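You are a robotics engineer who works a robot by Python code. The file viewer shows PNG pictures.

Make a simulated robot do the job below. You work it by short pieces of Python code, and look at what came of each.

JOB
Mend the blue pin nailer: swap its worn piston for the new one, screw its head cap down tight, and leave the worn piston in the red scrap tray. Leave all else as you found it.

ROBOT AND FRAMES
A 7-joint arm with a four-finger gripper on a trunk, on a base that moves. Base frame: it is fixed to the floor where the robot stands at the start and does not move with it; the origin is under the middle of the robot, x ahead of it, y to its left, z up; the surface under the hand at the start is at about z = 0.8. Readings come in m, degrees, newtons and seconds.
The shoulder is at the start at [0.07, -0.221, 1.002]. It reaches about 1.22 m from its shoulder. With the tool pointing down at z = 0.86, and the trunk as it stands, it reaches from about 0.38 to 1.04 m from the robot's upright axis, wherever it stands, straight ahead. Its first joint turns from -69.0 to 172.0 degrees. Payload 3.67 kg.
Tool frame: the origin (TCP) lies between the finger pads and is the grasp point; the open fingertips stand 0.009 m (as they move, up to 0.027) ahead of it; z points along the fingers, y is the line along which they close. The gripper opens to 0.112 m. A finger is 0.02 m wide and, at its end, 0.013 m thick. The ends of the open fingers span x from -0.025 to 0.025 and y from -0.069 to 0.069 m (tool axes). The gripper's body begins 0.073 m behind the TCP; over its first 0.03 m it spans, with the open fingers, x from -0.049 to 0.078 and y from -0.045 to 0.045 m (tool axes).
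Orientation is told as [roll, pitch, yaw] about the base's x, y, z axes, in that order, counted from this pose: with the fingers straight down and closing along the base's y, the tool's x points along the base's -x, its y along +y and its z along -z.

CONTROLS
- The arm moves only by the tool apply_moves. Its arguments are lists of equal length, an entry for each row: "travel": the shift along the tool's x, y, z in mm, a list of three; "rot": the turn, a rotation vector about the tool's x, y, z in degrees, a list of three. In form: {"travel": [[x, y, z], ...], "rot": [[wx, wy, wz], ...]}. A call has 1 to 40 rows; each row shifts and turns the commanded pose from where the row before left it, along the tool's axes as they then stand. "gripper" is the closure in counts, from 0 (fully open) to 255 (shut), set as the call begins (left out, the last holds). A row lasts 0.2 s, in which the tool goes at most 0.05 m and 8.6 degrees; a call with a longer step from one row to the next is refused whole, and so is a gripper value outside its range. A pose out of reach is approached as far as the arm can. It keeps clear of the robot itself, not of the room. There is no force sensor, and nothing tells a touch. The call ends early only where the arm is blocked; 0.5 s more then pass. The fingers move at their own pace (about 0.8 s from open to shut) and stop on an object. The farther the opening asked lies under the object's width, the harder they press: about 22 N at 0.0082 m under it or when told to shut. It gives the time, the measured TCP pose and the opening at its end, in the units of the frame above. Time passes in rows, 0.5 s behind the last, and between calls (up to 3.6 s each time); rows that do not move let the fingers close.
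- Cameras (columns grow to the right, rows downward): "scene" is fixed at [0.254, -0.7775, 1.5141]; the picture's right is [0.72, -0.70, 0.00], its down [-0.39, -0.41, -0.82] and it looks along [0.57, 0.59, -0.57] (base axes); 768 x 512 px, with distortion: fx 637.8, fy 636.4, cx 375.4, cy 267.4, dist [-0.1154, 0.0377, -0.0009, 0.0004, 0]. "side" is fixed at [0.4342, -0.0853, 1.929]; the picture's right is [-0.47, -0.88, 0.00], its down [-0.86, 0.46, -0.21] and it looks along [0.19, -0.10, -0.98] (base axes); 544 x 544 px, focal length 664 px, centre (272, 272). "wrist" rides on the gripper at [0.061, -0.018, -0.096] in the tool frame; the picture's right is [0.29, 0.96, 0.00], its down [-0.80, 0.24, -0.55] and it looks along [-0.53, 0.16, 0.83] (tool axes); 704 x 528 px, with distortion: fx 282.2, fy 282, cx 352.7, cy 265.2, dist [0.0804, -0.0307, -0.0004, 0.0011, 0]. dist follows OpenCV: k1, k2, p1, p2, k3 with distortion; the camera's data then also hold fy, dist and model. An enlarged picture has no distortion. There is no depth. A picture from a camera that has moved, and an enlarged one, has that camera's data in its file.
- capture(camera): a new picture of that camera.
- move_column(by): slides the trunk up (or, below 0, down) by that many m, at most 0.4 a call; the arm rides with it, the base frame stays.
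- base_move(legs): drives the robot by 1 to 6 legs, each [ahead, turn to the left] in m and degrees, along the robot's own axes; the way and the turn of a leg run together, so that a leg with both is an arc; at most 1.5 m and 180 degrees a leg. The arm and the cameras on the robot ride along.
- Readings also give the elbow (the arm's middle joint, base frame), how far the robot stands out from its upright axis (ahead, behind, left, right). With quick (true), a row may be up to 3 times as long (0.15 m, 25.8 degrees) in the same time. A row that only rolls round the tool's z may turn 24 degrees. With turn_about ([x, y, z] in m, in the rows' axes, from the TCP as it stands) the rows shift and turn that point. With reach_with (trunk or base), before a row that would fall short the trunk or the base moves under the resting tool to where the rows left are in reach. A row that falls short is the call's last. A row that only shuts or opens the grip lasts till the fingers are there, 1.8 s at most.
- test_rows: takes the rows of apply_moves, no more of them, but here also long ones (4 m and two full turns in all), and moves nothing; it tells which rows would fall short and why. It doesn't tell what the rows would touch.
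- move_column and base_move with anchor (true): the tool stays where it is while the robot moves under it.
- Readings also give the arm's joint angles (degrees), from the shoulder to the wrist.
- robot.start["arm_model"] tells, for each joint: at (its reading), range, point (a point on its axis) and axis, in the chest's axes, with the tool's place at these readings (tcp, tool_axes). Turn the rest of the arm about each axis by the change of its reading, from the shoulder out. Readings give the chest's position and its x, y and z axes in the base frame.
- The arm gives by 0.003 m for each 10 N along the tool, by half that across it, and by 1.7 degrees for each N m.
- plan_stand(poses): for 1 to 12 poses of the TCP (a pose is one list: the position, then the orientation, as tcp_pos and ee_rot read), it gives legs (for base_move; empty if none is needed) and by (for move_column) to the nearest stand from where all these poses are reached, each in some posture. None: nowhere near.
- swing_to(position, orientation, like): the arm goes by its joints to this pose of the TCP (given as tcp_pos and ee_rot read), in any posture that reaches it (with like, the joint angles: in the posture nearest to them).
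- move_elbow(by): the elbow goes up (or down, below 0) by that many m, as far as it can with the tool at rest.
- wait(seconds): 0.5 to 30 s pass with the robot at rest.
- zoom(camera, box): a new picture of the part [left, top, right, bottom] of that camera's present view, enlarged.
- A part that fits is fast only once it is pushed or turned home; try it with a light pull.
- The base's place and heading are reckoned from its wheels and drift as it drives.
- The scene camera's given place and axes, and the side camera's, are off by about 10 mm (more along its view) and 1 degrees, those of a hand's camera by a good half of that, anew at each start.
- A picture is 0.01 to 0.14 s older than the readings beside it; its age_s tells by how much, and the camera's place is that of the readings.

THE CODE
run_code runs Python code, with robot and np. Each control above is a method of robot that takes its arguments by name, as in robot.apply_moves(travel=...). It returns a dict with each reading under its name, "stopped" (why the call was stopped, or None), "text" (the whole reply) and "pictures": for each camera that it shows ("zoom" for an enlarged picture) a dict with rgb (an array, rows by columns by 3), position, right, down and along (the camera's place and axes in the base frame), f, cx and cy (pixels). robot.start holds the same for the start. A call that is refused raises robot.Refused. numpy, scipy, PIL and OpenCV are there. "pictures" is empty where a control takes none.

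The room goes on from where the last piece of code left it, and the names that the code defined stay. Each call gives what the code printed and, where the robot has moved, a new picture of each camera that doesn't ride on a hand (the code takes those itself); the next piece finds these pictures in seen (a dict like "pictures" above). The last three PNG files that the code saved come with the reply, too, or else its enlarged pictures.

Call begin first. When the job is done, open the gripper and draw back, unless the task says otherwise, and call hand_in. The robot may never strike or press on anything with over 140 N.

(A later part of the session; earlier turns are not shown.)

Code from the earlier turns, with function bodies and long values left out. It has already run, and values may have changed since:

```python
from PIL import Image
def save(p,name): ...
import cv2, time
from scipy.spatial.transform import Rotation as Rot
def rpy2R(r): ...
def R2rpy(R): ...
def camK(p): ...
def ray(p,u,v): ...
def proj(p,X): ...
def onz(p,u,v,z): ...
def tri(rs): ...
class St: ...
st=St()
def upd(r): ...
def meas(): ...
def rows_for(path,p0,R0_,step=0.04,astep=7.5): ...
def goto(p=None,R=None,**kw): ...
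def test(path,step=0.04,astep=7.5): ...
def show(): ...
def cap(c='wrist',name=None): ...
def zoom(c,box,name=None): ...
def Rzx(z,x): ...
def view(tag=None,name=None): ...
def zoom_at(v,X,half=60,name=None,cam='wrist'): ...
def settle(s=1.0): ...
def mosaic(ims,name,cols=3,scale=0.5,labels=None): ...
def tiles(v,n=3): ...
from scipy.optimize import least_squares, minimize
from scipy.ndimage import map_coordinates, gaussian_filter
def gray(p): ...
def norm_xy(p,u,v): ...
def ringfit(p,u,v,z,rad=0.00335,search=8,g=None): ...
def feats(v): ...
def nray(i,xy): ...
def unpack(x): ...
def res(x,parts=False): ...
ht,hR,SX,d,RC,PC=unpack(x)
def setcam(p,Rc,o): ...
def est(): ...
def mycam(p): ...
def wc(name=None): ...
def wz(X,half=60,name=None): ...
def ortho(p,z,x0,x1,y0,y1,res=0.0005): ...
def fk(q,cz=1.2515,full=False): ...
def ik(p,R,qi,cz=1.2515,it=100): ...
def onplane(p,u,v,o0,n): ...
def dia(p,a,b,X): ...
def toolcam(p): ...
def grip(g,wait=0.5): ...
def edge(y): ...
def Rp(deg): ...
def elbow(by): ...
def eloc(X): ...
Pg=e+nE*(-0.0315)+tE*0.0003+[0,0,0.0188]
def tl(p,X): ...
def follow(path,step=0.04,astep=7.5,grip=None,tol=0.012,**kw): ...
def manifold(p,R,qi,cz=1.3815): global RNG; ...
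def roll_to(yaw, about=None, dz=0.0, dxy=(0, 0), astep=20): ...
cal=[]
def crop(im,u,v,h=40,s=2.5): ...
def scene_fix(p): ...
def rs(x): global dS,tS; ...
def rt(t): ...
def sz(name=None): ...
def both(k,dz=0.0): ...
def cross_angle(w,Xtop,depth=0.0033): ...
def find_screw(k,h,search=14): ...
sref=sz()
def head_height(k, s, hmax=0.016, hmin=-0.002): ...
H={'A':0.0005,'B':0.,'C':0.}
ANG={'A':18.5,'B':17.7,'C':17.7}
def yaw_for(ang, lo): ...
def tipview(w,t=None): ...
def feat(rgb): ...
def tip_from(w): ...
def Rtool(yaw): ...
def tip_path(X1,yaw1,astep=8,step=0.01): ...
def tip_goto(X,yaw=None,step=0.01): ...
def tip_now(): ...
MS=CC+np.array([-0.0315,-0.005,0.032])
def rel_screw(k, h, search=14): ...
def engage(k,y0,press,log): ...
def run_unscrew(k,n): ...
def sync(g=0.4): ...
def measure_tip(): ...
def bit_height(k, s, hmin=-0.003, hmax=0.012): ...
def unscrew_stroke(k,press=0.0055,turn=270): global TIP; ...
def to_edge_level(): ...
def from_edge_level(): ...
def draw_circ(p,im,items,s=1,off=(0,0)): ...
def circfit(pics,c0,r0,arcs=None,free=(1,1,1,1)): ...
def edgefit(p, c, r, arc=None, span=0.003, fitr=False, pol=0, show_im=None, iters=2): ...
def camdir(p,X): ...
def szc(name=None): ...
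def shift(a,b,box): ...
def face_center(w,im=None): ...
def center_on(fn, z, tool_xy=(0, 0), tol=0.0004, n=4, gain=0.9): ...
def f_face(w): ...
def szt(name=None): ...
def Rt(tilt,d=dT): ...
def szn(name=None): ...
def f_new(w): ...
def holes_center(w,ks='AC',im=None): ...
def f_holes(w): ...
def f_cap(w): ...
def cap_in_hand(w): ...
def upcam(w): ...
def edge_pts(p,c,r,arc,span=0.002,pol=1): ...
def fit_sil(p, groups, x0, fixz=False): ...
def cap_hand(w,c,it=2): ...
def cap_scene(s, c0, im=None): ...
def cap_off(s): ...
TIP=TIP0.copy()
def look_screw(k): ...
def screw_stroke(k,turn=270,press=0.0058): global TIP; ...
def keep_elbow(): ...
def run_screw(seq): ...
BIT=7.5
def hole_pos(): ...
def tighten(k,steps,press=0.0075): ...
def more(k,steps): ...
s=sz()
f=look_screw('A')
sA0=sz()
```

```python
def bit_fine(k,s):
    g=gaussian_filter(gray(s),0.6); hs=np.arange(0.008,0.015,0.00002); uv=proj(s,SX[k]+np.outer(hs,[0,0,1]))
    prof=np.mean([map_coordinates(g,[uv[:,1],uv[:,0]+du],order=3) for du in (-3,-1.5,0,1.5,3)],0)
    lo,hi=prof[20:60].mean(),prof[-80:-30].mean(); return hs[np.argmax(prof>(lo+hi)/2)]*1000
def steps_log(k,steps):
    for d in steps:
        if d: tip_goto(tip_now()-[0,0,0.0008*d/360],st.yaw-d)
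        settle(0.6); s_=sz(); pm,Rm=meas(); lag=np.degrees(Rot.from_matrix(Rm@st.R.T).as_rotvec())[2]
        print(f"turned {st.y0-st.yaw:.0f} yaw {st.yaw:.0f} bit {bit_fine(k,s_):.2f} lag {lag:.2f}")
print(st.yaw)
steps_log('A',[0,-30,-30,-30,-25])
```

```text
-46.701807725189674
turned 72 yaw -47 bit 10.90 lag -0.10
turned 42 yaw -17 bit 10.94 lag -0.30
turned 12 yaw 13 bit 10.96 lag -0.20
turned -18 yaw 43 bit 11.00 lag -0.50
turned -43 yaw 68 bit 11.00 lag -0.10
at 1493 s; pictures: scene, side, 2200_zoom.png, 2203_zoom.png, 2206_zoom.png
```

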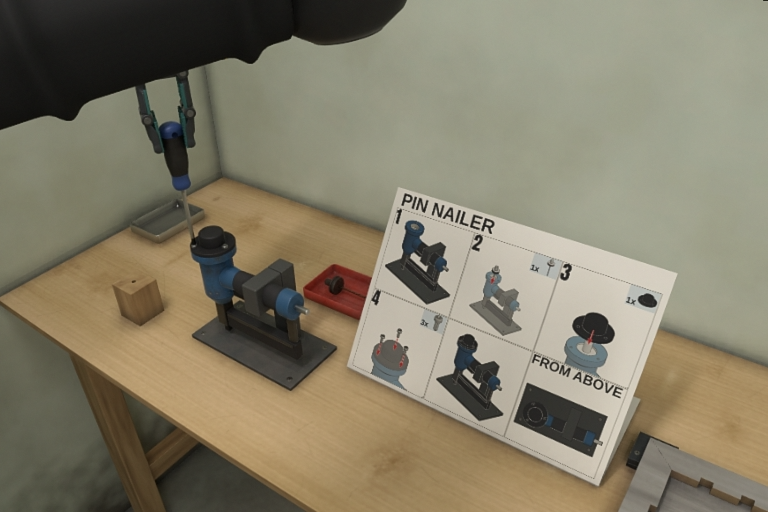

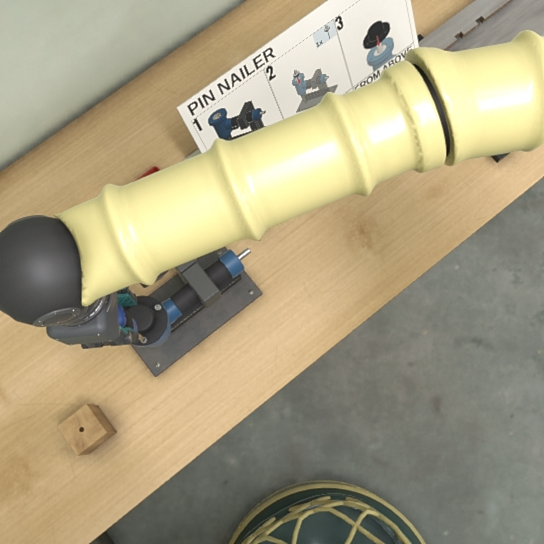

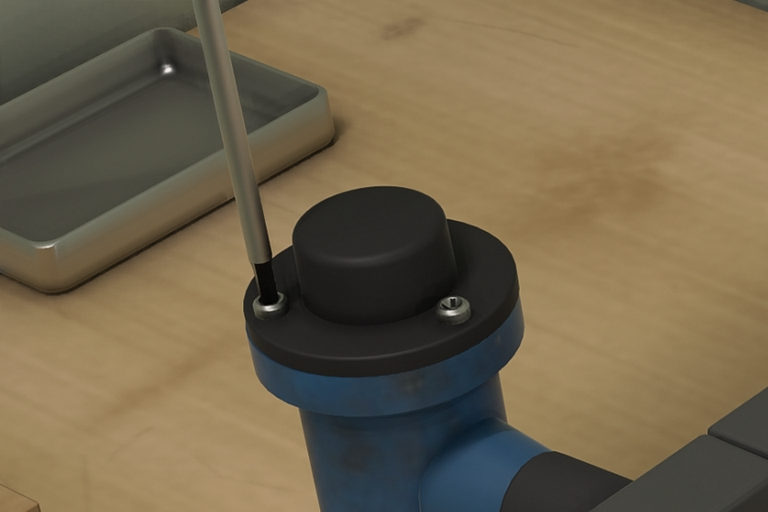

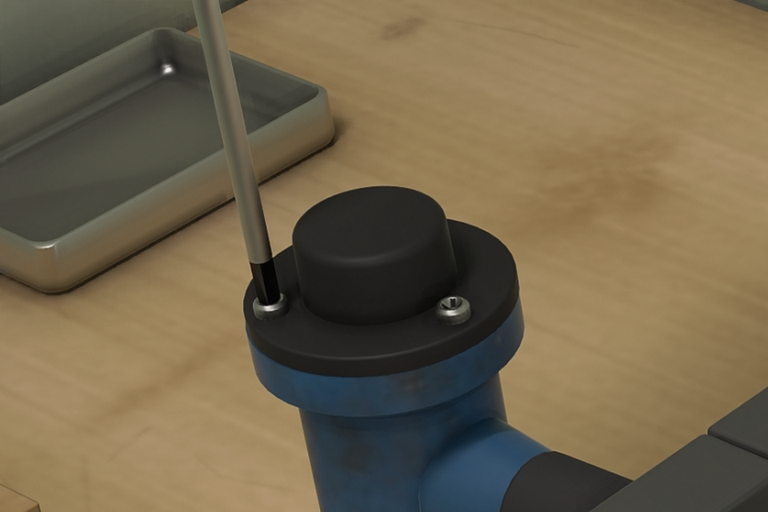

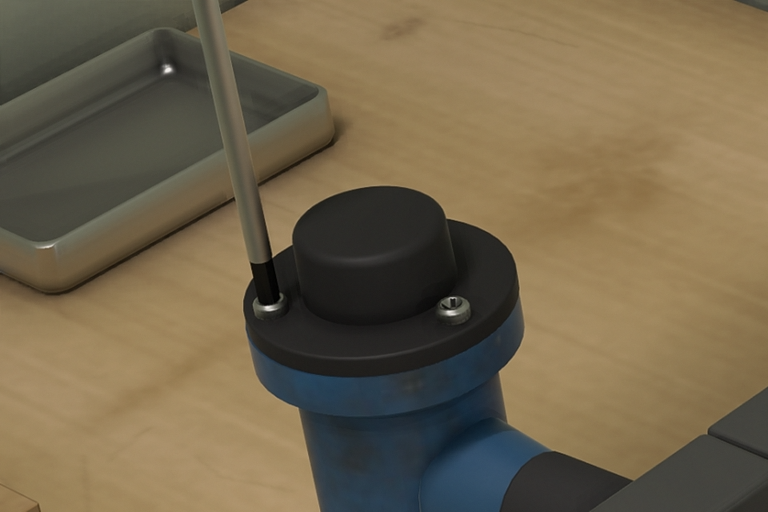

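```python
def rim_h(k,s):
    # height of the highlight on the head's rounded near edge
    g=gray(s); u=proj(s,SX[k])[0]; vs=np.arange(u[1]+2,u[1]+17,0.02); 
    pr=np.mean([map_coordinates(gaussian_filter(g,0.7),[vs,np.full_like(vs,u[0]+du)],order=3) for du in np.arange(-3,3.1,1)],0)
    m=pr.max(); wgt=np.clip(pr-0.6*m,0,None); return -((vs*wgt).sum()/wgt.sum()-u[1])/3.1
print('original',rim_h('A',scene_fix(cal[0]['s'])),rim_h('A',scene_fix(cal[3]['s'])),'B',rim_h('B',scene_fix(cal[0]['s'])),rim_h('B',sref),'A after first stroke',rim_h('A',sref),'A seated',rim_h('A',sA0))
R0h={'A':rim_h('A',scene_fix(cal[0]['s'])),'B':rim_h('B',scene_fix(cal[0]['s']))}
def steps_log(k,steps):
    for d in steps:
        if d: tip_goto(tip_now()-[0,0,0.0008*d/360],st.yaw-d)
        settle(0.6); s_=sz(); pm,Rm=meas(); lag=np.degrees(Rot.from_matrix(Rm@st.R.T).as_rotvec())[2]
        print(f"turned {st.y0-st.yaw:.0f} yaw {st.yaw:.0f} bit {bit_fine(k,s_):.2f} head {rim_h(k,s_)-R0h[k] if k!='C' else 0:.3f} lag {lag:.2f}")
steps_log('A',[0,30,30,30,25,20]); save(sz(),'a.png')
```

```text
original -3.1367948334521008 -3.138631366308188 B -3.055591245559504 -2.907569567897524 A after first stroke -2.5813505579500426 A seated -3.239522397815042
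turned -43 yaw 68 bit 11.00 head -0.127 lag -0.10
turned -13 yaw 38 bit 10.96 head -0.141 lag 0.10
turned 17 yaw 8 bit 10.94 head -0.168 lag 0.20
turned 47 yaw -22 bit 10.94 head -0.177 lag 0.40
turned 72 yaw -47 bit 10.94 head -0.192 lag 0.40
turned 92 yaw -67 bit 10.94 head -0.212 lag 0.40
at 1502 s; pictures: scene, side, a.png
```

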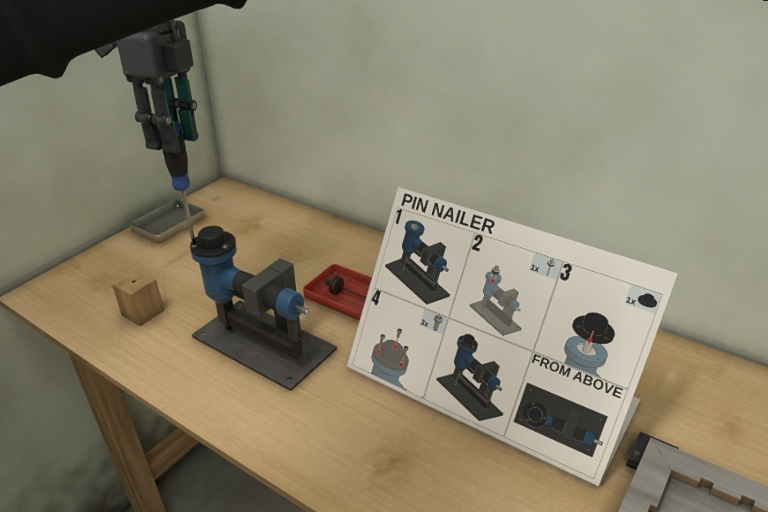

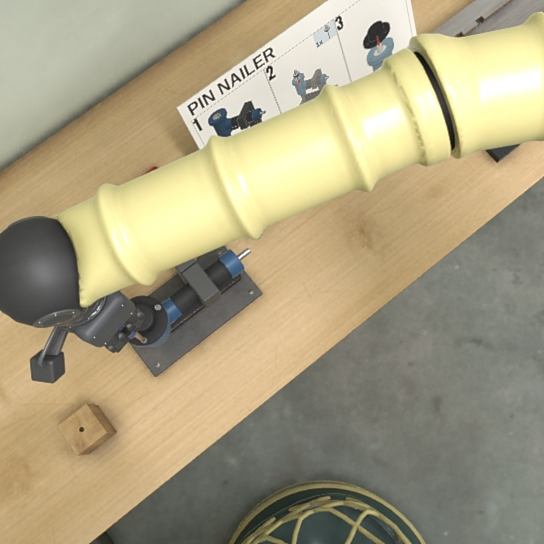

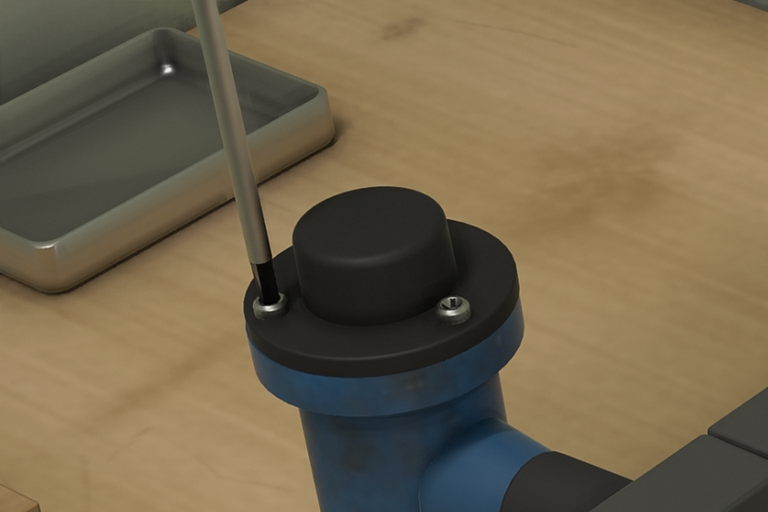

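```python
tip_goto(st.X+[0,0,0.008],step=0.003); measure_tip()
tip_goto(SX['A']+[0,0,0.030]); roll_to(-80,about=TIP); settle(0.6)
s1=scene_fix(zoom('scene',[150,175,278,260])); s2=sz(); c0=scene_fix(cal[0]['s'])
for k in 'AB': print(k,'orig',rim_h(k,c0),'now same box',rim_h(k,s1),'other box',rim_h(k,s2))
for nm,b in [('A head',(252,418,290,440)),('B head',(435,425,473,447)),('dome top',(335,298,415,325)),('flange left',(235,395,255,455)),('flange near',(300,470,420,503)),('flange right',(495,370,530,440)),('blue',(480,440,535,490))]:
    try: print(nm,shift(c0,s1,(b[0],b[1],b[2],min(b[3],496))))
    except Exception as ex: print(nm,ex)
mosaic([cv2.resize(x['rgb'][380:512,230:540],None,fx=4.5,fy=4.5,interpolation=cv2.INTER_CUBIC) for x in (c0,s1)],'a.png',cols=1,scale=1)
```

```text
A orig -3.1367948334521008 now same box -3.474762244887797 other box -3.3192034316413896
B orig -3.055591245559504 now same box -2.6479037512630597 other box -2.4819688420524795
A head (-0.76, 0.7, 0.91)
B head (-1.07, -1.14, 0.89)
dome top (1.78, -0.81, 1.0)
flange left (1.06, 0.29, 0.98)
flange near (1.72, -0.74, 0.97)
flange right (1.06, -1.29, 0.99)
blue (0.01, -0.0, 1.0)
at 1510 s; pictures: scene, side, a.png
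```

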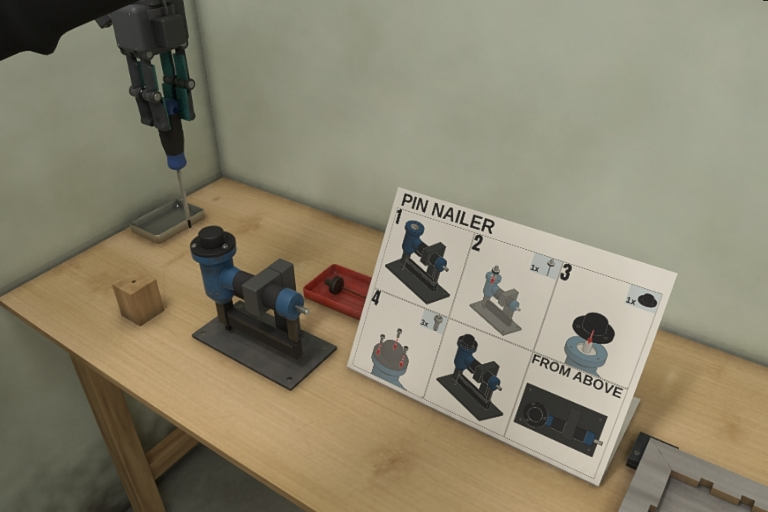

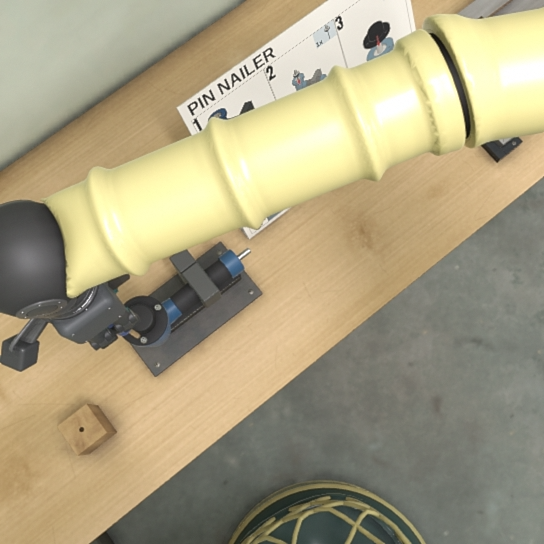

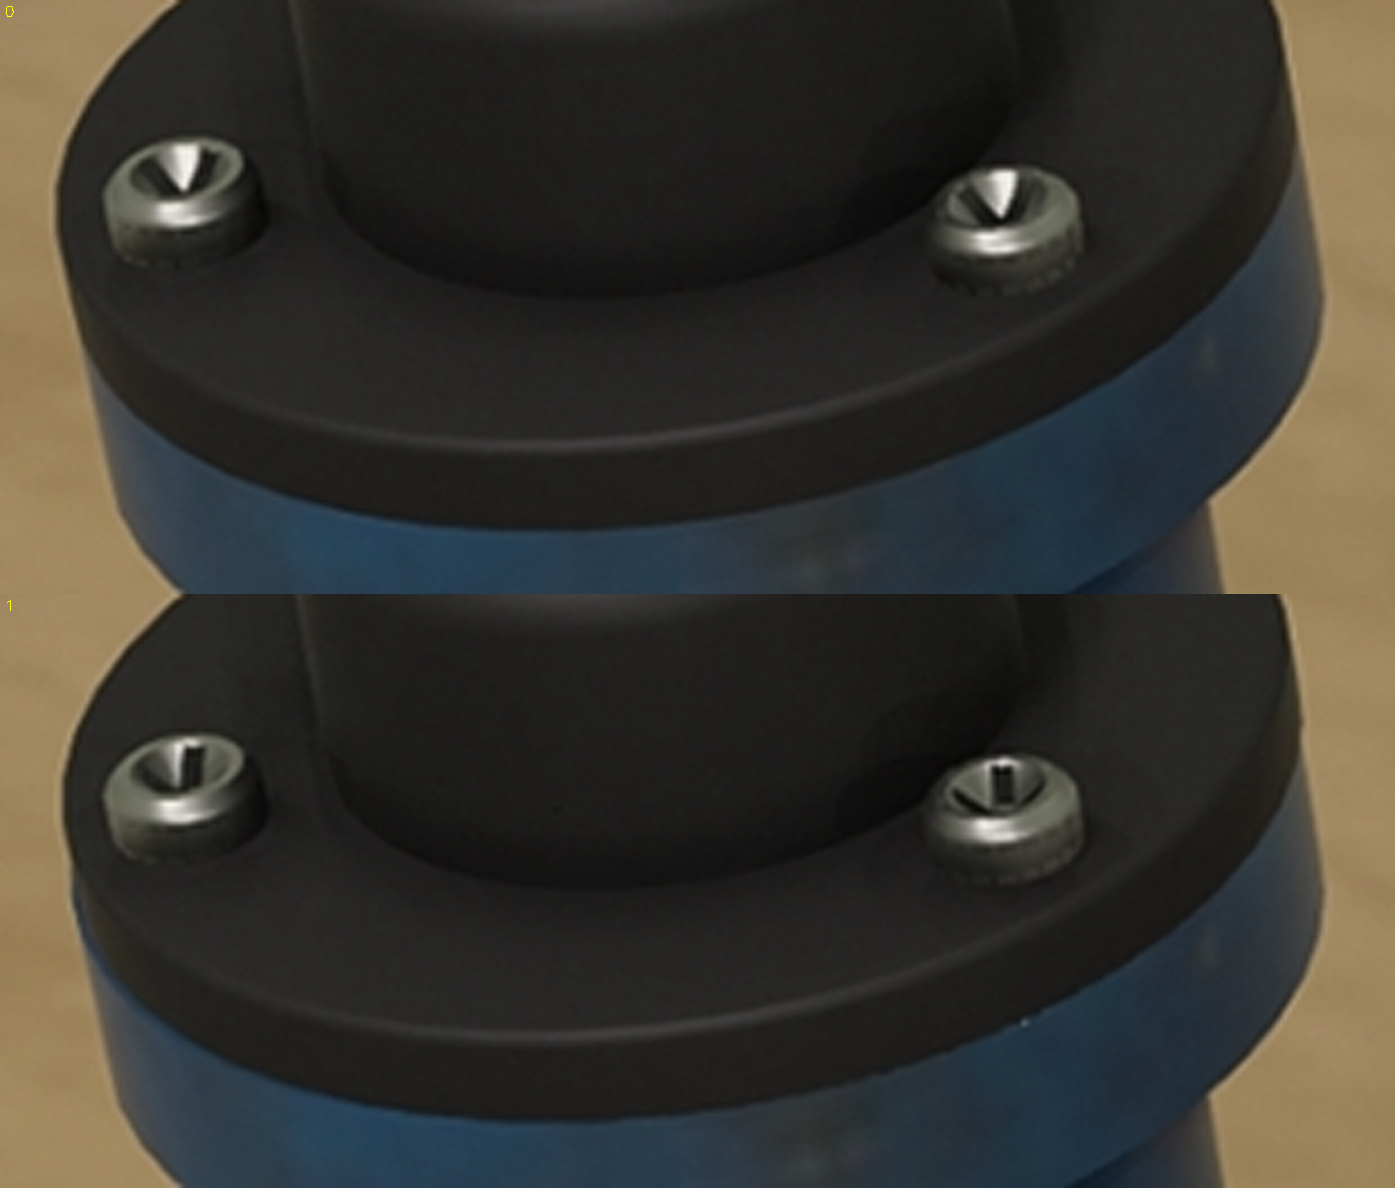

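```python
roll_to(12,about=TIP); f=look_screw('A'); print('cross',f['ang']%90,f['conf'],'bit left at',(st.y0-92+BIT)%90)
fB=look_screw('B'); print(fB['ang']%90); fC=look_screw('C'); print(fC['ang']%90)
mosaic([crop(x['w']['rgb'],*x['q'][:2],h=50,s=4) for x in (f,fB,fC)],'a.png',cols=3,scale=1)
```

```text
cross 39.43991791841696 0.6131549398604891 bit left at 30.798192274810333
50.927757352661054
38.97033502791618
at 1517 s; pictures: scene, side, a.png
```

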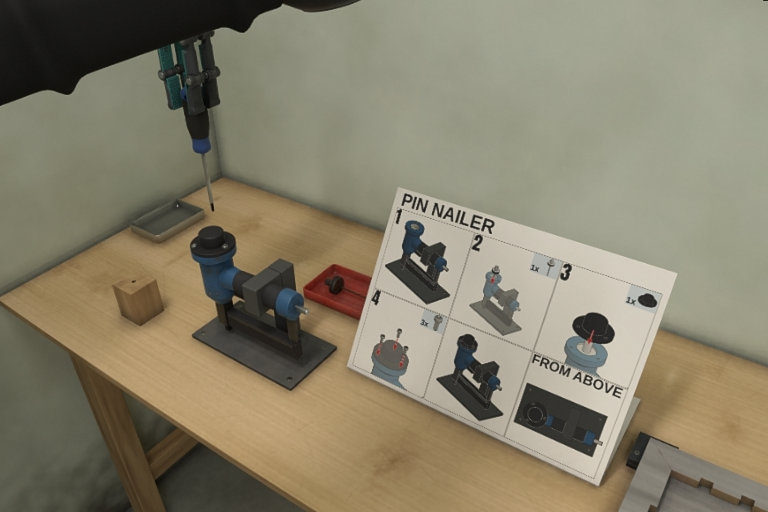

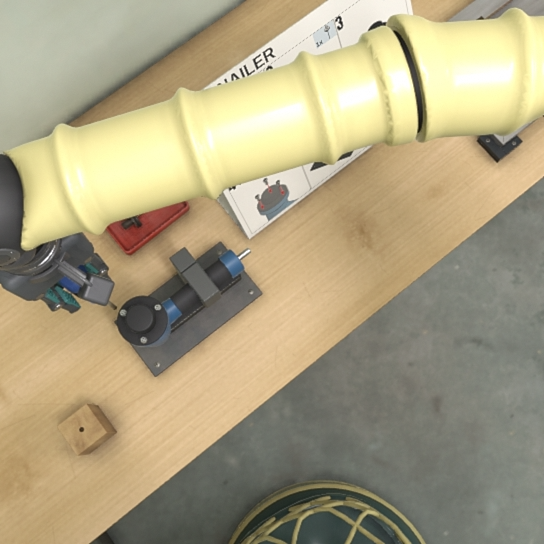

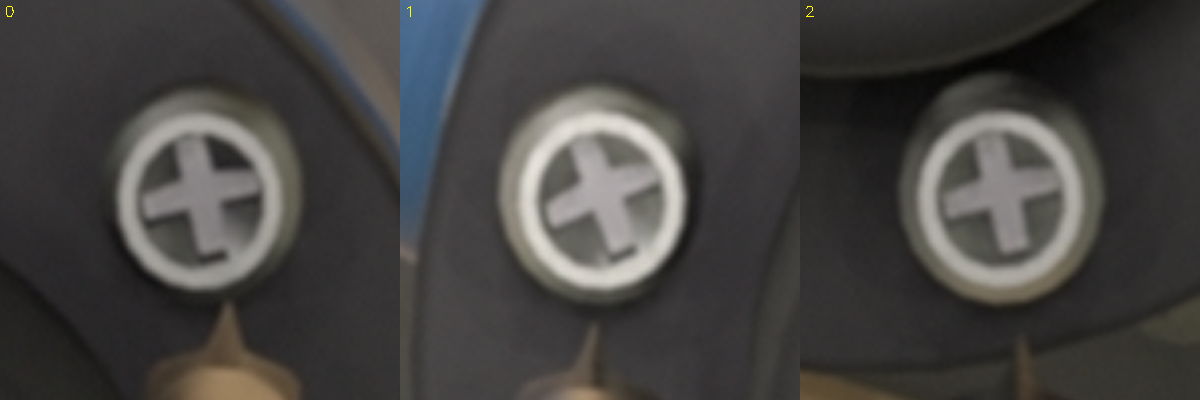

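```python
R0h={'A':-3.137+0.156,'B':-3.0556+0.16}
def begin_tight(k,press=0.0075):
    log=[]; keep_elbow(); f=look_screw(k); ANG[k]=f['ang']%90; print('cross',round(ANG[k],1),round(f['conf'],2))
    y0=yaw_for(ANG[k],-17); X=engage(k,y0,press,log); print(*log); st.X=X; st.y0=y0
begin_tight('B')
steps_log('B',[0,60,60,30,30,30,30,30,30]); save(sz(),'a.png')
```

```text
cross 51.7 0.57
d[2.1 1.3]/0.72 d[0.5 0.1]/0.85 seat -2.8
turned 0 yaw 44 bit 11.80 head 0.403 lag -0.12
turned 60 yaw -16 bit 11.64 head 0.235 lag 0.08
turned 120 yaw -76 bit 11.54 head 0.114 lag 0.18
turned 150 yaw -106 bit 11.44 head 0.028 lag -0.02
turned 180 yaw -136 bit 11.40 head -0.034 lag -0.02
turned 210 yaw -166 bit 11.42 head -0.046 lag 0.08
turned 240 yaw -196 bit 11.36 head -0.074 lag 0.18
turned 270 yaw -226 bit 11.38 head -0.075 lag 0.08
turned 300 yaw -256 bit 11.34 head -0.091 lag 0.38
at 1540 s; pictures: scene, side, a.png
```

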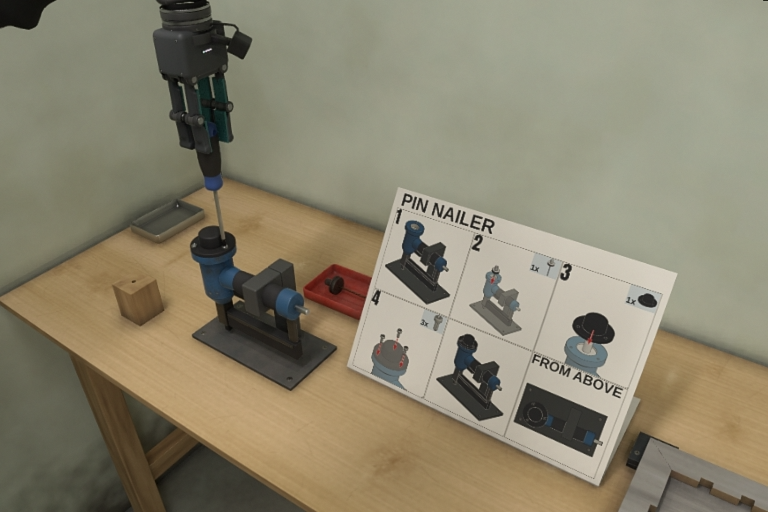

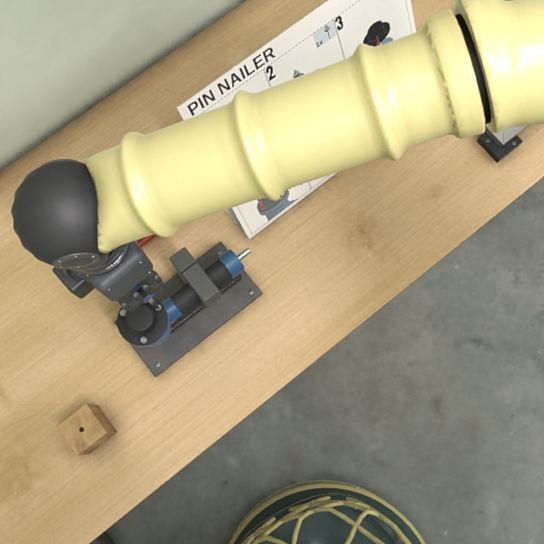

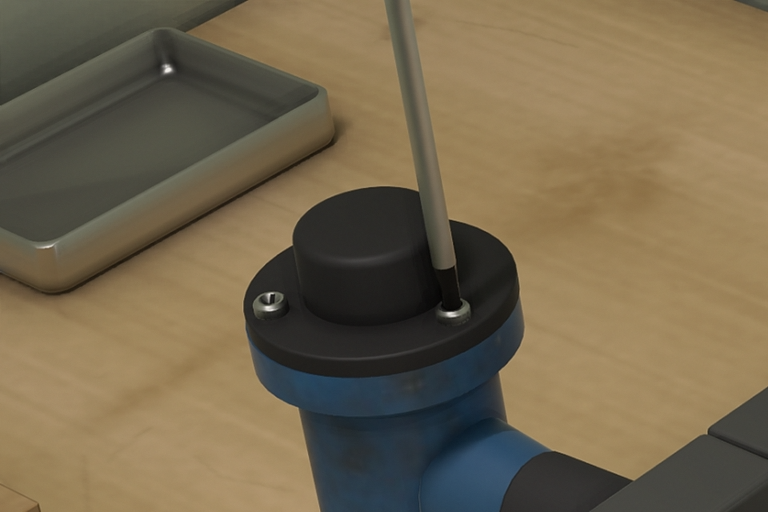

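```python
import os,glob
fs=sorted(glob.glob('*_zoom.png'),key=lambda f:int(f.split('_')[0])); print(len(fs),fs[:3],fs[-3:], os.getcwd())
print([f for f in fs if 370<int(f.split('_')[0])<470])
im=Image.open(fs[-1]); print(im.size,{k:str(v)[:300] for k,v in im.info.items()})
```

```text
0 [] [] /workdir/runs/start0
[]
Traceback (most recent call last):
  File "code105", line 5, in <module>
    im=Image.open(fs[-1]); print(im.size,{k:str(v)[:300] for k,v in im.info.items()})
                  ~~^^^^
IndexError: list index out of range
at 1540 s; pictures: none, as the robot has not moved
```

```python
def shift2(a,b,box,off,r=8):
    A=gray(a)[box[1]:box[3],box[0]:box[2]].astype(np.float32); B=gray(b).astype(np.float32)
    def cost(d):
        Pq=cv2.getRectSubPix(cv2.resize(B,None,fx=1,fy=1),(box[2]-box[0],box[3]-box[1]),(float((box[0]+box[2]-1)/2+off[0]+d[0]),float((box[1]+box[3]-1)/2+off[1]+d[1])))
        return -cv2.matchTemplate(gaussian_filter(Pq,0.8),gaussian_filter(A,0.8),cv2.TM_CCOEFF_NORMED)[0,0]
    b0=min(((cost((i,j)),i,j) for i in range(-3,4) for j in range(-r,r+1)))
    so=minimize(cost,b0[1:],method='Nelder-Mead',options=dict(initial_simplex=np.array(b0[1:])+np.array([[0,0],[.5,0],[0,.5]]))); return so.x.round(2),round(-so.fun,3)
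c0=cal[0]['s']
for nm,b in [('A whole',(254,410,286,434)),('A recess',(258,408,282,422)),('A rim',(254,422,286,433)),('B whole',(438,417,470,441)),('B rim',(438,429,470,440)),('flange left',(235,395,252,455)),('dome',(335,298,415,325))]:
    print(nm,shift2(c0,sref,b,(0,-119)),shift2(c0,sA0,b,(0,-119)))
print((proj(scene_fix(c0),SX['A']+[0,0,0.001])-proj(scene_fix(c0),SX['A'])))
mosaic([crop(c0['rgb'],270,424,h=25,s=10),crop(sref['rgb'],270-0.6,424-119.5,h=25,s=10),crop(sA0['rgb'],270-0.6,424-119.5,h=25,s=10)],'a.png',cols=3,scale=1)
```

```text
A whole (array([-0.84, -2.3 ]), np.float64(0.998)) (array([-1.38, -0.34]), np.float64(0.899))
A recess (array([-0.83, -2.33]), np.float64(0.998)) (array([-1.89, -0.66]), np.float64(0.895))
A rim (array([-0.85, -2.28]), np.float64(0.998)) (array([-0.39, -0.18]), np.float64(0.998))
B whole (array([ 0.03, -0.56]), np.float64(0.997)) (array([-2.46, -1.76]), np.float64(0.753))
B rim (array([-0.02, -0.62]), np.float64(0.998)) (array([-0.16, -1.82]), np.float64(0.993))
flange left (array([-0.46, -0.65]), np.float64(1.0)) (array([ 0.58, -1.12]), np.float64(0.992))
dome (array([-0.18, -0.53]), np.float64(1.0)) (array([ 0.99, -1.63]), np.float64(0.999))
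[[-0.6544 -3.1922]]
at 1540 s; pictures: a.png
```

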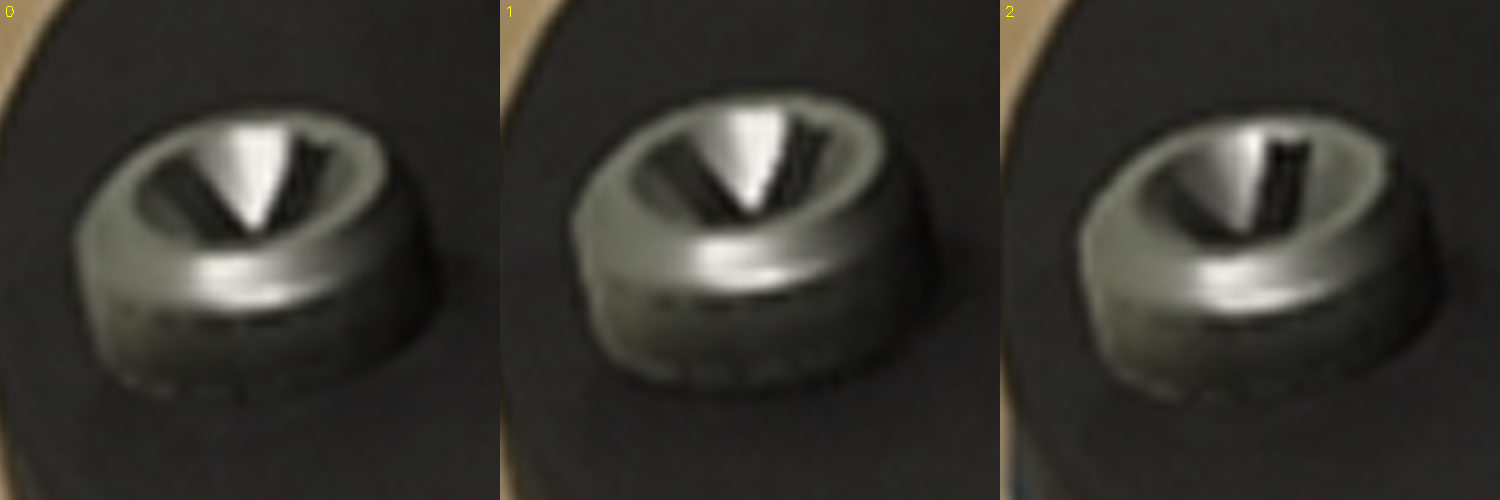

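```python
tip_goto(st.X+[0,0,0.008],step=0.003); measure_tip(); print(TIP*1000); H['B']=0.0
begin_tight('C')
mx=st.y0+266
steps_log('C',[0,60,60,30,30,30,30,30,min(30,mx-270)]); im=both('C',0)[0]
tip_goto(st.X+[0,0,0.008],step=0.003); measure_tip(); print(TIP*1000); H['C']=0.0
fs_={k:look_screw(k) for k in 'ABC'}; print({k:round(f['ang']%90,1) for k,f in fs_.items()})
tip_goto(MS+[0,0,0.02]); settle(0.6); s=sz('b.png')
for nm,b in [('A rim',(254,422,286,433)),('B rim',(438,429,470,440)),('dome',(335,298,415,325))]: print(nm,shift2(c0,s,b,(0,-119)))
mosaic([im]+[crop(x['w']['rgb'],*x['q'][:2],h=50,s=3) for x in fs_.values()],'a.png',cols=4,scale=1)
```

```text
[ -0.6361  -0.2349 198.7246]
cross 41.0 0.63
d[0.2 0.3]/0.75 seat -2.3
turned 0 yaw 33 bit 9.10 head 0.000 lag 0.34
turned 60 yaw -27 bit 9.04 head 0.000 lag 0.24
turned 120 yaw -87 bit 9.04 head 0.000 lag 0.14
turned 150 yaw -117 bit 9.08 head 0.000 lag 0.14
turned 180 yaw -147 bit 9.06 head 0.000 lag 0.24
turned 210 yaw -177 bit 9.12 head 0.000 lag 0.24
turned 240 yaw -207 bit 9.08 head 0.000 lag 0.34
turned 270 yaw -237 bit 9.06 head 0.000 lag 0.24
turned 299 yaw -266 bit 9.08 head 0.000 lag 0.20
[ -0.9313  -0.4649 198.7246]
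{'A': np.float64(39.9), 'B': np.float64(32.1), 'C': np.float64(24.9)}
A rim (array([-0.39, -0.02]), np.float64(0.998))
B rim (array([ 0.  , -0.37]), np.float64(0.996))
dome (array([ 1.29, -1.07]), np.float64(0.999))
at 1586 s; pictures: scene, side, b.png, a.png
```

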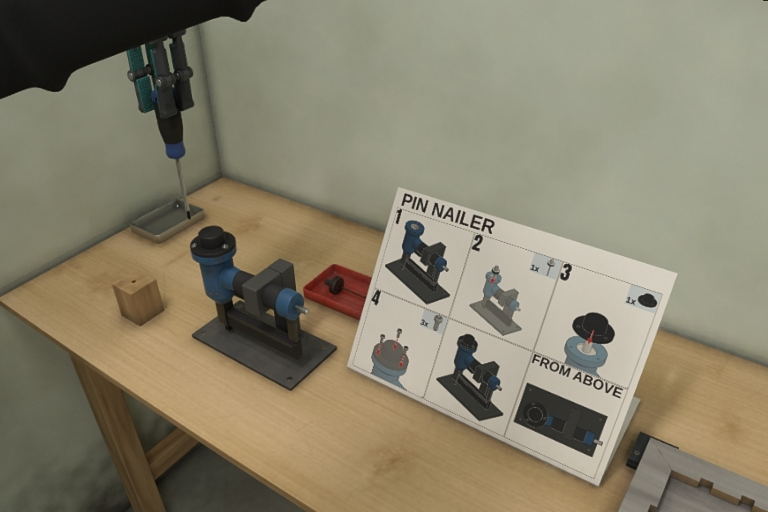

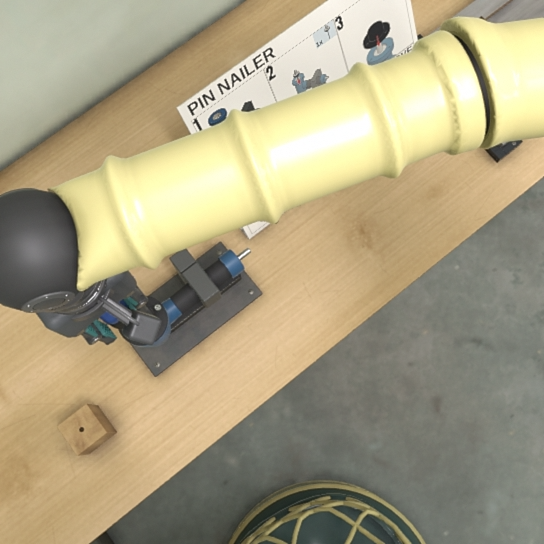

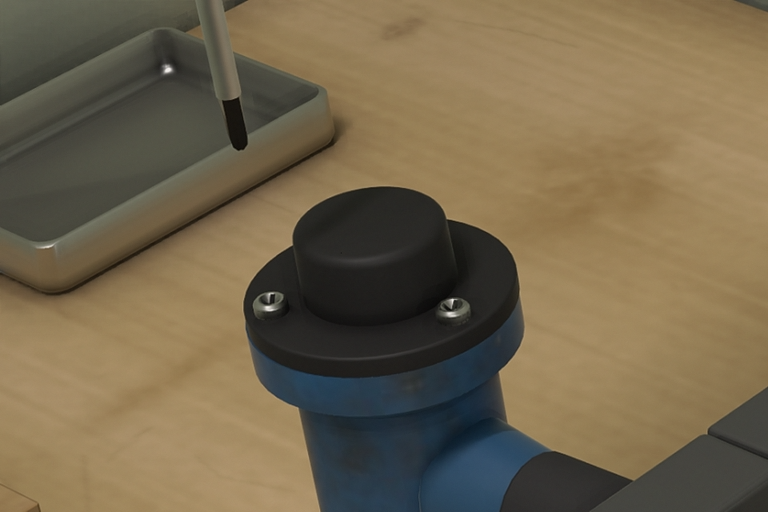

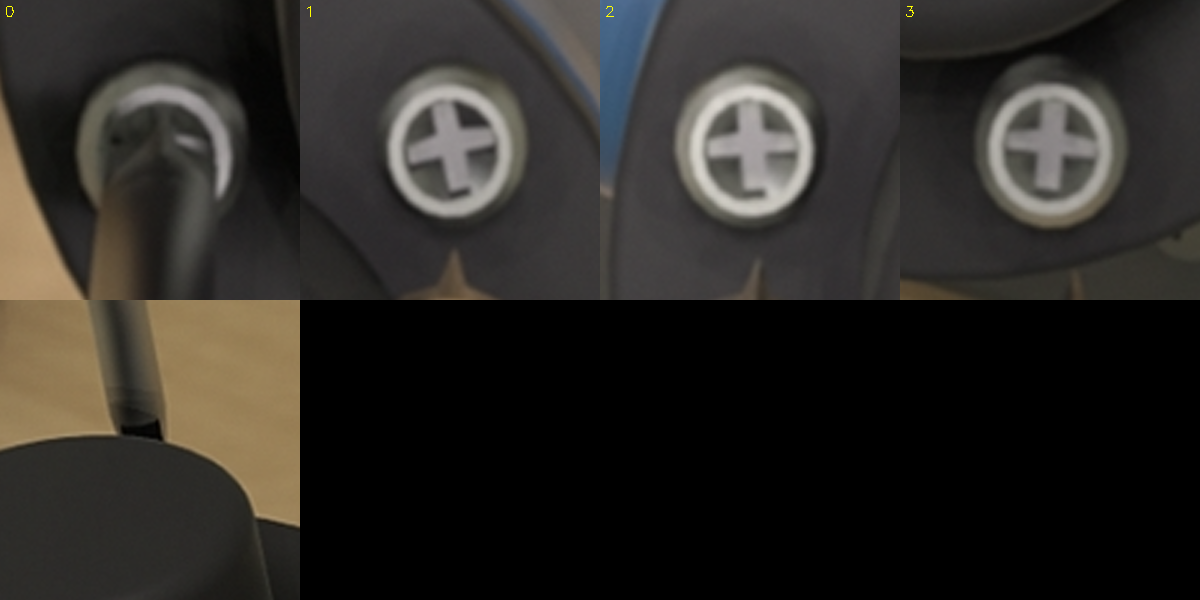

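```python
measure_tip(); begin_tight('C'); ims=[]
for d in [0,25,20]:
    if d: tip_goto(tip_now(),st.yaw-d)
    settle(0.6); im,w_,s_=both('C',0); ims.append(im); print(st.y0-st.yaw,round(bit_height('C',s_)*1000,2),st.r['gripper_width'])
tip_goto(st.X+[0,0,0.008],step=0.003); measure_tip(); f=look_screw('C'); print(f['ang']%90,TIP*1000)
mosaic(ims,'a.png',cols=3,scale=1)
```

```text
cross 24.4 0.63
d[-0.1 -1.6]/1.02 d[-0.2  0.2]/0.88 seat -2.6
0.0 11.3 0.0317
25.0 11.2 0.0317
45.0 11.2 0.0317
77.75286404517507 [ -1.2001  -0.5716 198.7246]
at 1605 s; pictures: scene, side, a.png
```

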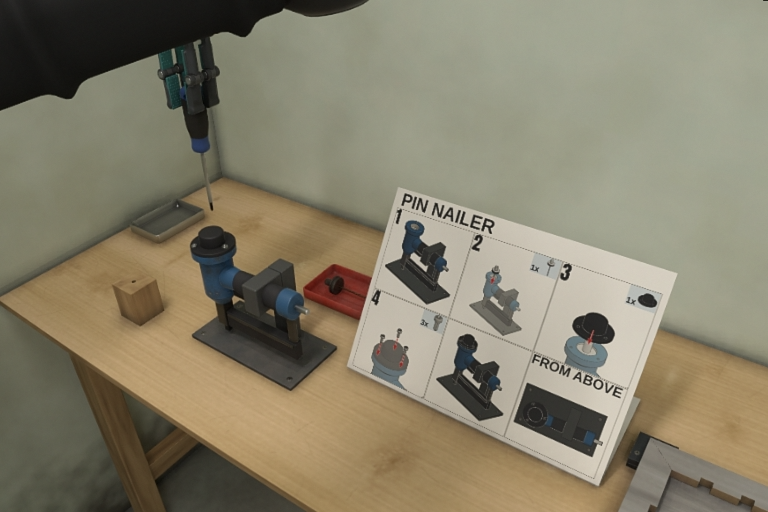

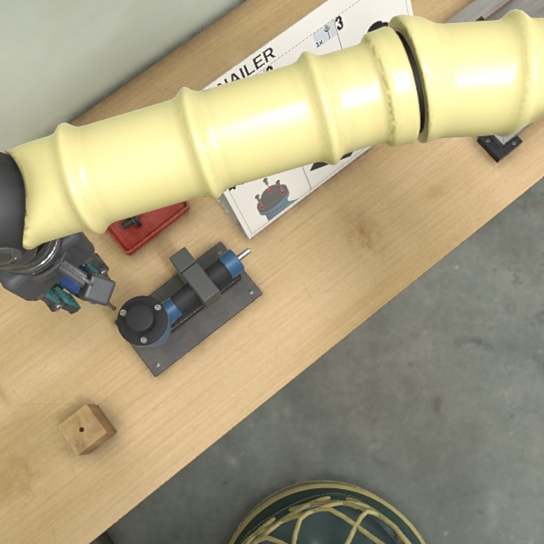

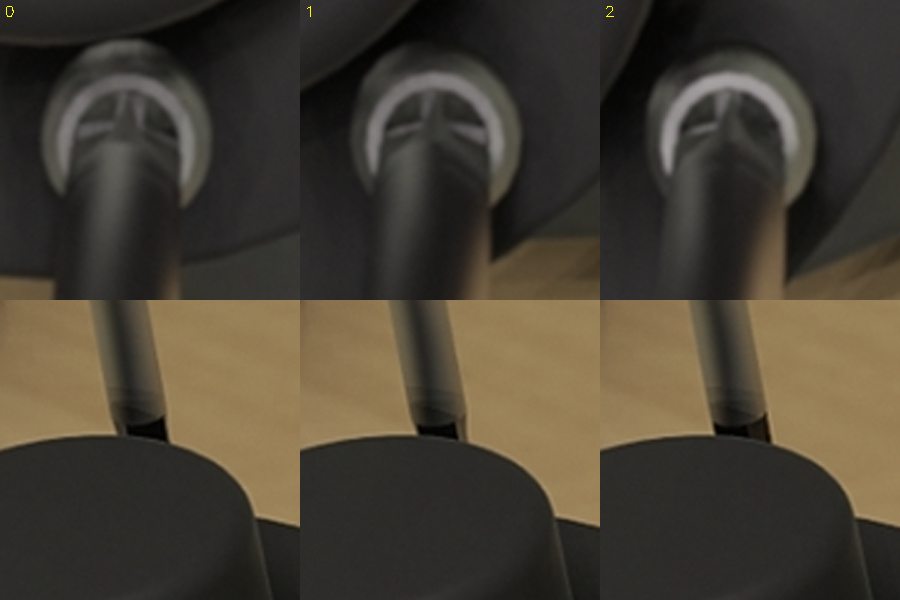

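```python
tip_goto(MS+[0,0,0.035]); roll_to(-90,about=TIP); show()
to_edge_level()
c=wc('w1.png')
```

```text
t 1608.8 tcp [0.6215 0.0179 1.2633] rpy [  0.3   0.5 -89.7] err mm [0.4467 0.898  1.571 ] deg [ 0.13 -0.12  0.3 ] w 0.0317 q [111.8, 29.5, 77.0, 113.7, 106.6, 80.4, -9.6] elbow [0.5091, -0.4455, 1.5482]
t 1614.7 tcp [0.4839 0.2974 0.9708] rpy [  -0.1   54.9 -169.2] err mm [-3.023   2.4095  0.    ] deg [0.04 0.11 0.08] w 0.0317 q [94.7, -19.1, 52.1, 113.9, 34.4, 91.1, 139.7] elbow [0.5498, -0.0213, 1.3991]
t 1616.3 tcp [0.4876 0.2943 0.9725] rpy [  -0.2   54.8 -169.2] err mm [ 0.677  -0.6905  1.7   ] deg [0.08 0.22 0.16] w 0.0317 q [71.7, -5.4, 66.7, 113.9, 14.6, 103.0, 113.9] elbow [0.5534, -0.1403, 1.2057]
t 1618.3 tcp [0.4877 0.2947 0.9721] rpy [   0.    54.9 -169.1] err mm [ 0.777  -0.2905  1.3   ] deg [-0.02  0.1   0.1 ] w 0.0317 q [45.4, 1.1, 85.9, 113.8, -9.9, 104.2, 83.9] elbow [0.4394, -0.1955, 1.0165]
t 1620.1 tcp [0.4874 0.2946 0.9726] rpy [  -0.2   55.  -169.2] err mm [ 0.477  -0.3905  1.8   ] deg [0.11 0.02 0.16] w 0.0317 q [20.2, -1.4, 104.9, 113.9, -30.3, 94.7, 57.9] elbow [0.2593, -0.1732, 0.8998]
t 1621.2 tcp [0.3982 0.2775 0.9324] rpy [  -0.6   72.1 -169.6] err mm [-0.3171 -0.6262  1.6   ] deg [ 0.2  -0.06  0.17] w 0.0317 q [16.7, 4.8, 90.6, 113.7, -53.6, 90.2, 71.1] elbow [0.2234, -0.2278, 0.8814]
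t 1623.1 tcp [0.372  0.2738 0.8641] rpy [  -0.7   85.5 -169.4] err mm [-1.4126  0.1574 -0.5   ] deg [ 0.09 -0.19  0.5 ] w 0.0317 q [15.9, 6.9, 83.8, 103.1, -70.0, 86.7, 85.4] elbow [0.2091, -0.246, 0.8816]
at 1623 s; pictures: scene, side, w1.png
```

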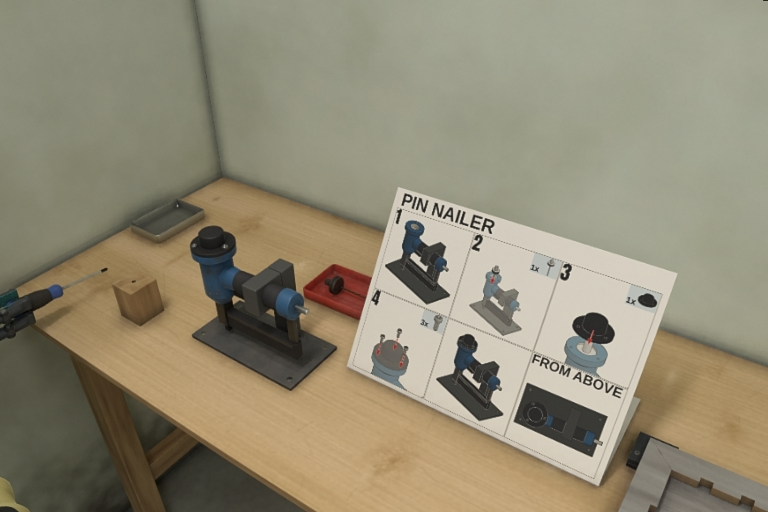

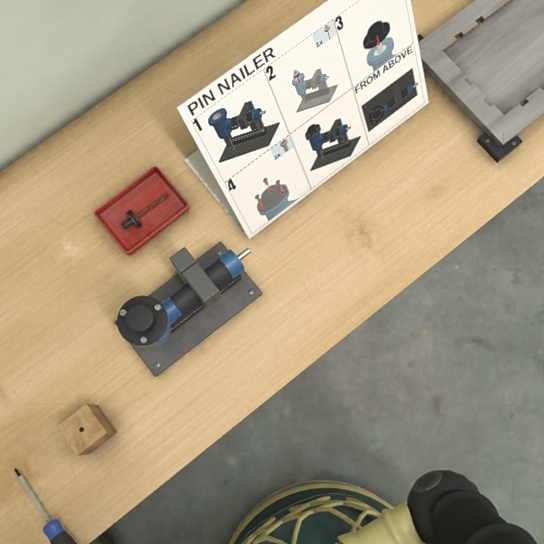

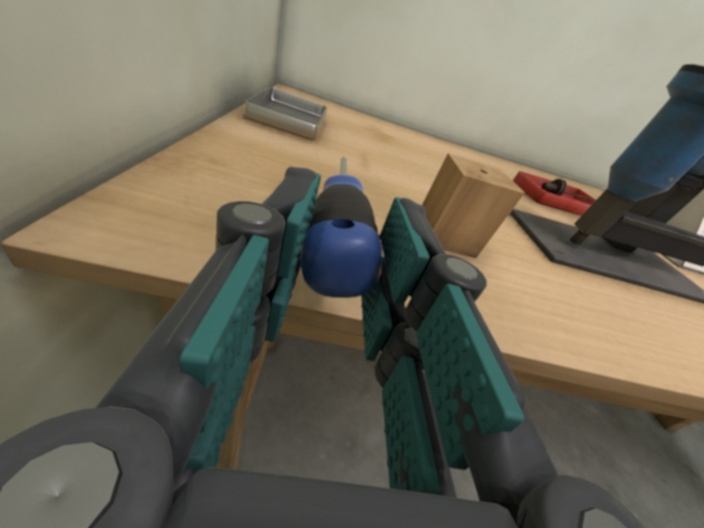

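```python
sync(0.6)
goto(Pg+[0,0,0.015],Rp(85.9),step=0.01); settle(); show()
goto(Pg+[0,0,0.0002],step=0.004); settle(); show()
p,R=meas(); print('tip',p+R@TIP)
c=wc('w1.png')
print(grip(174,1.0)); c=wc('w2.png')
```

```text
t 1625.2 tcp [0.3789 0.2737 0.8335] rpy [   0.7   86.  -168.6] err mm [ 1.5583 -0.6922 -1.1   ] deg [-0.03 -0.11 -0.1 ] w 0.0317 q [16.1, 6.6, 83.3, 99.0, -70.7, 86.4, 89.1] elbow [0.2101, -0.247, 0.8805]
t 1627.5 tcp [0.3774 0.2742 0.8207] rpy [  -1.3   85.8 -170.4] err mm [ 0.0583 -0.1922  0.9   ] deg [0.07 0.12 0.1 ] w 0.0317 q [15.7, 6.5, 83.3, 97.2, -71.1, 85.6, 90.8] elbow [0.2107, -0.2442, 0.8811]
tip [0.5718 0.3122 0.805 ]
0.0354
at 1629 s; pictures: scene, side, w1.png, w2.png
```

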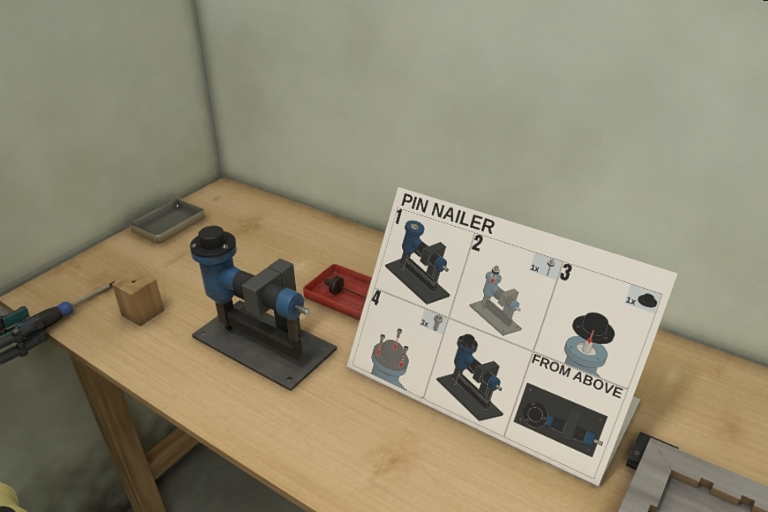

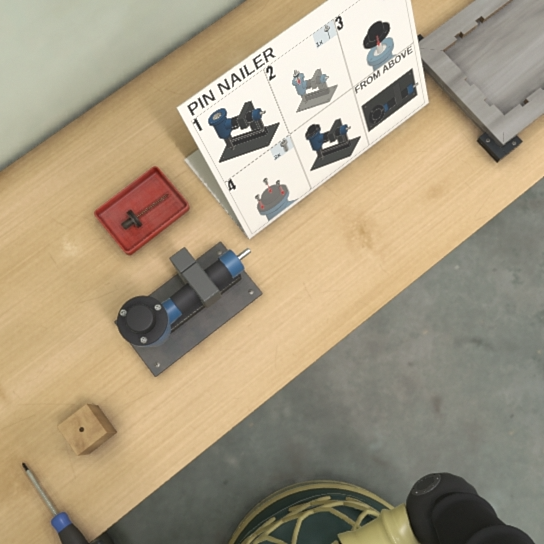

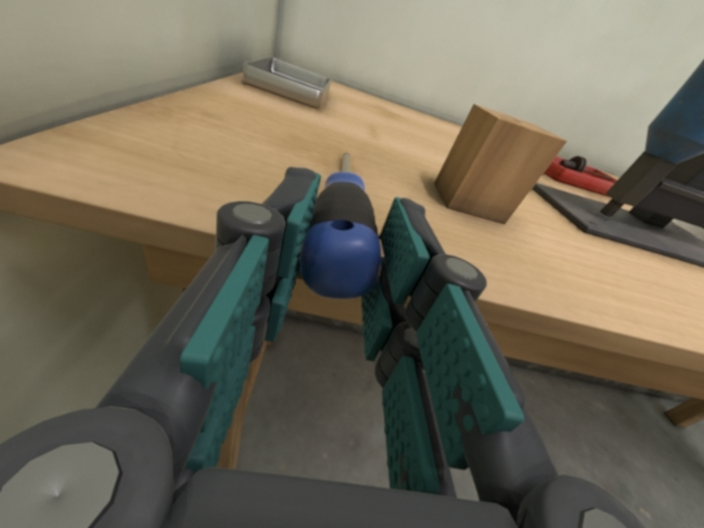

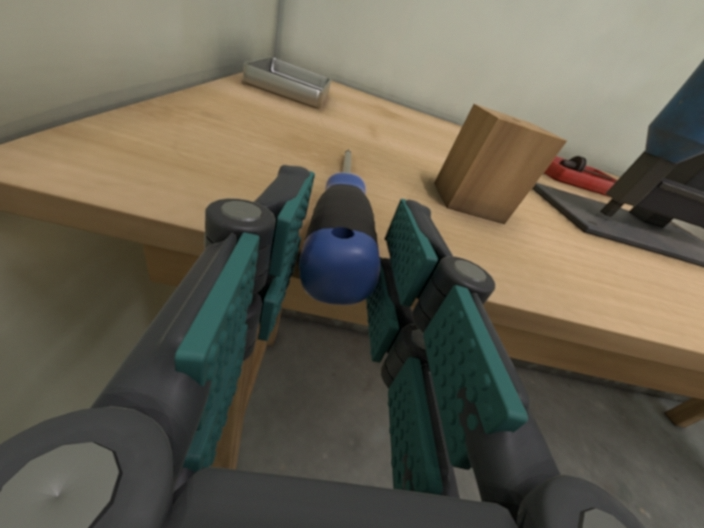

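```python
print(grip(140,1.5)); c=wc('w1.png')
settle(1.5); c=wc('w2.png')
```

```text
0.0507
at 1633 s; pictures: scene, side, w1.png, w2.png
```

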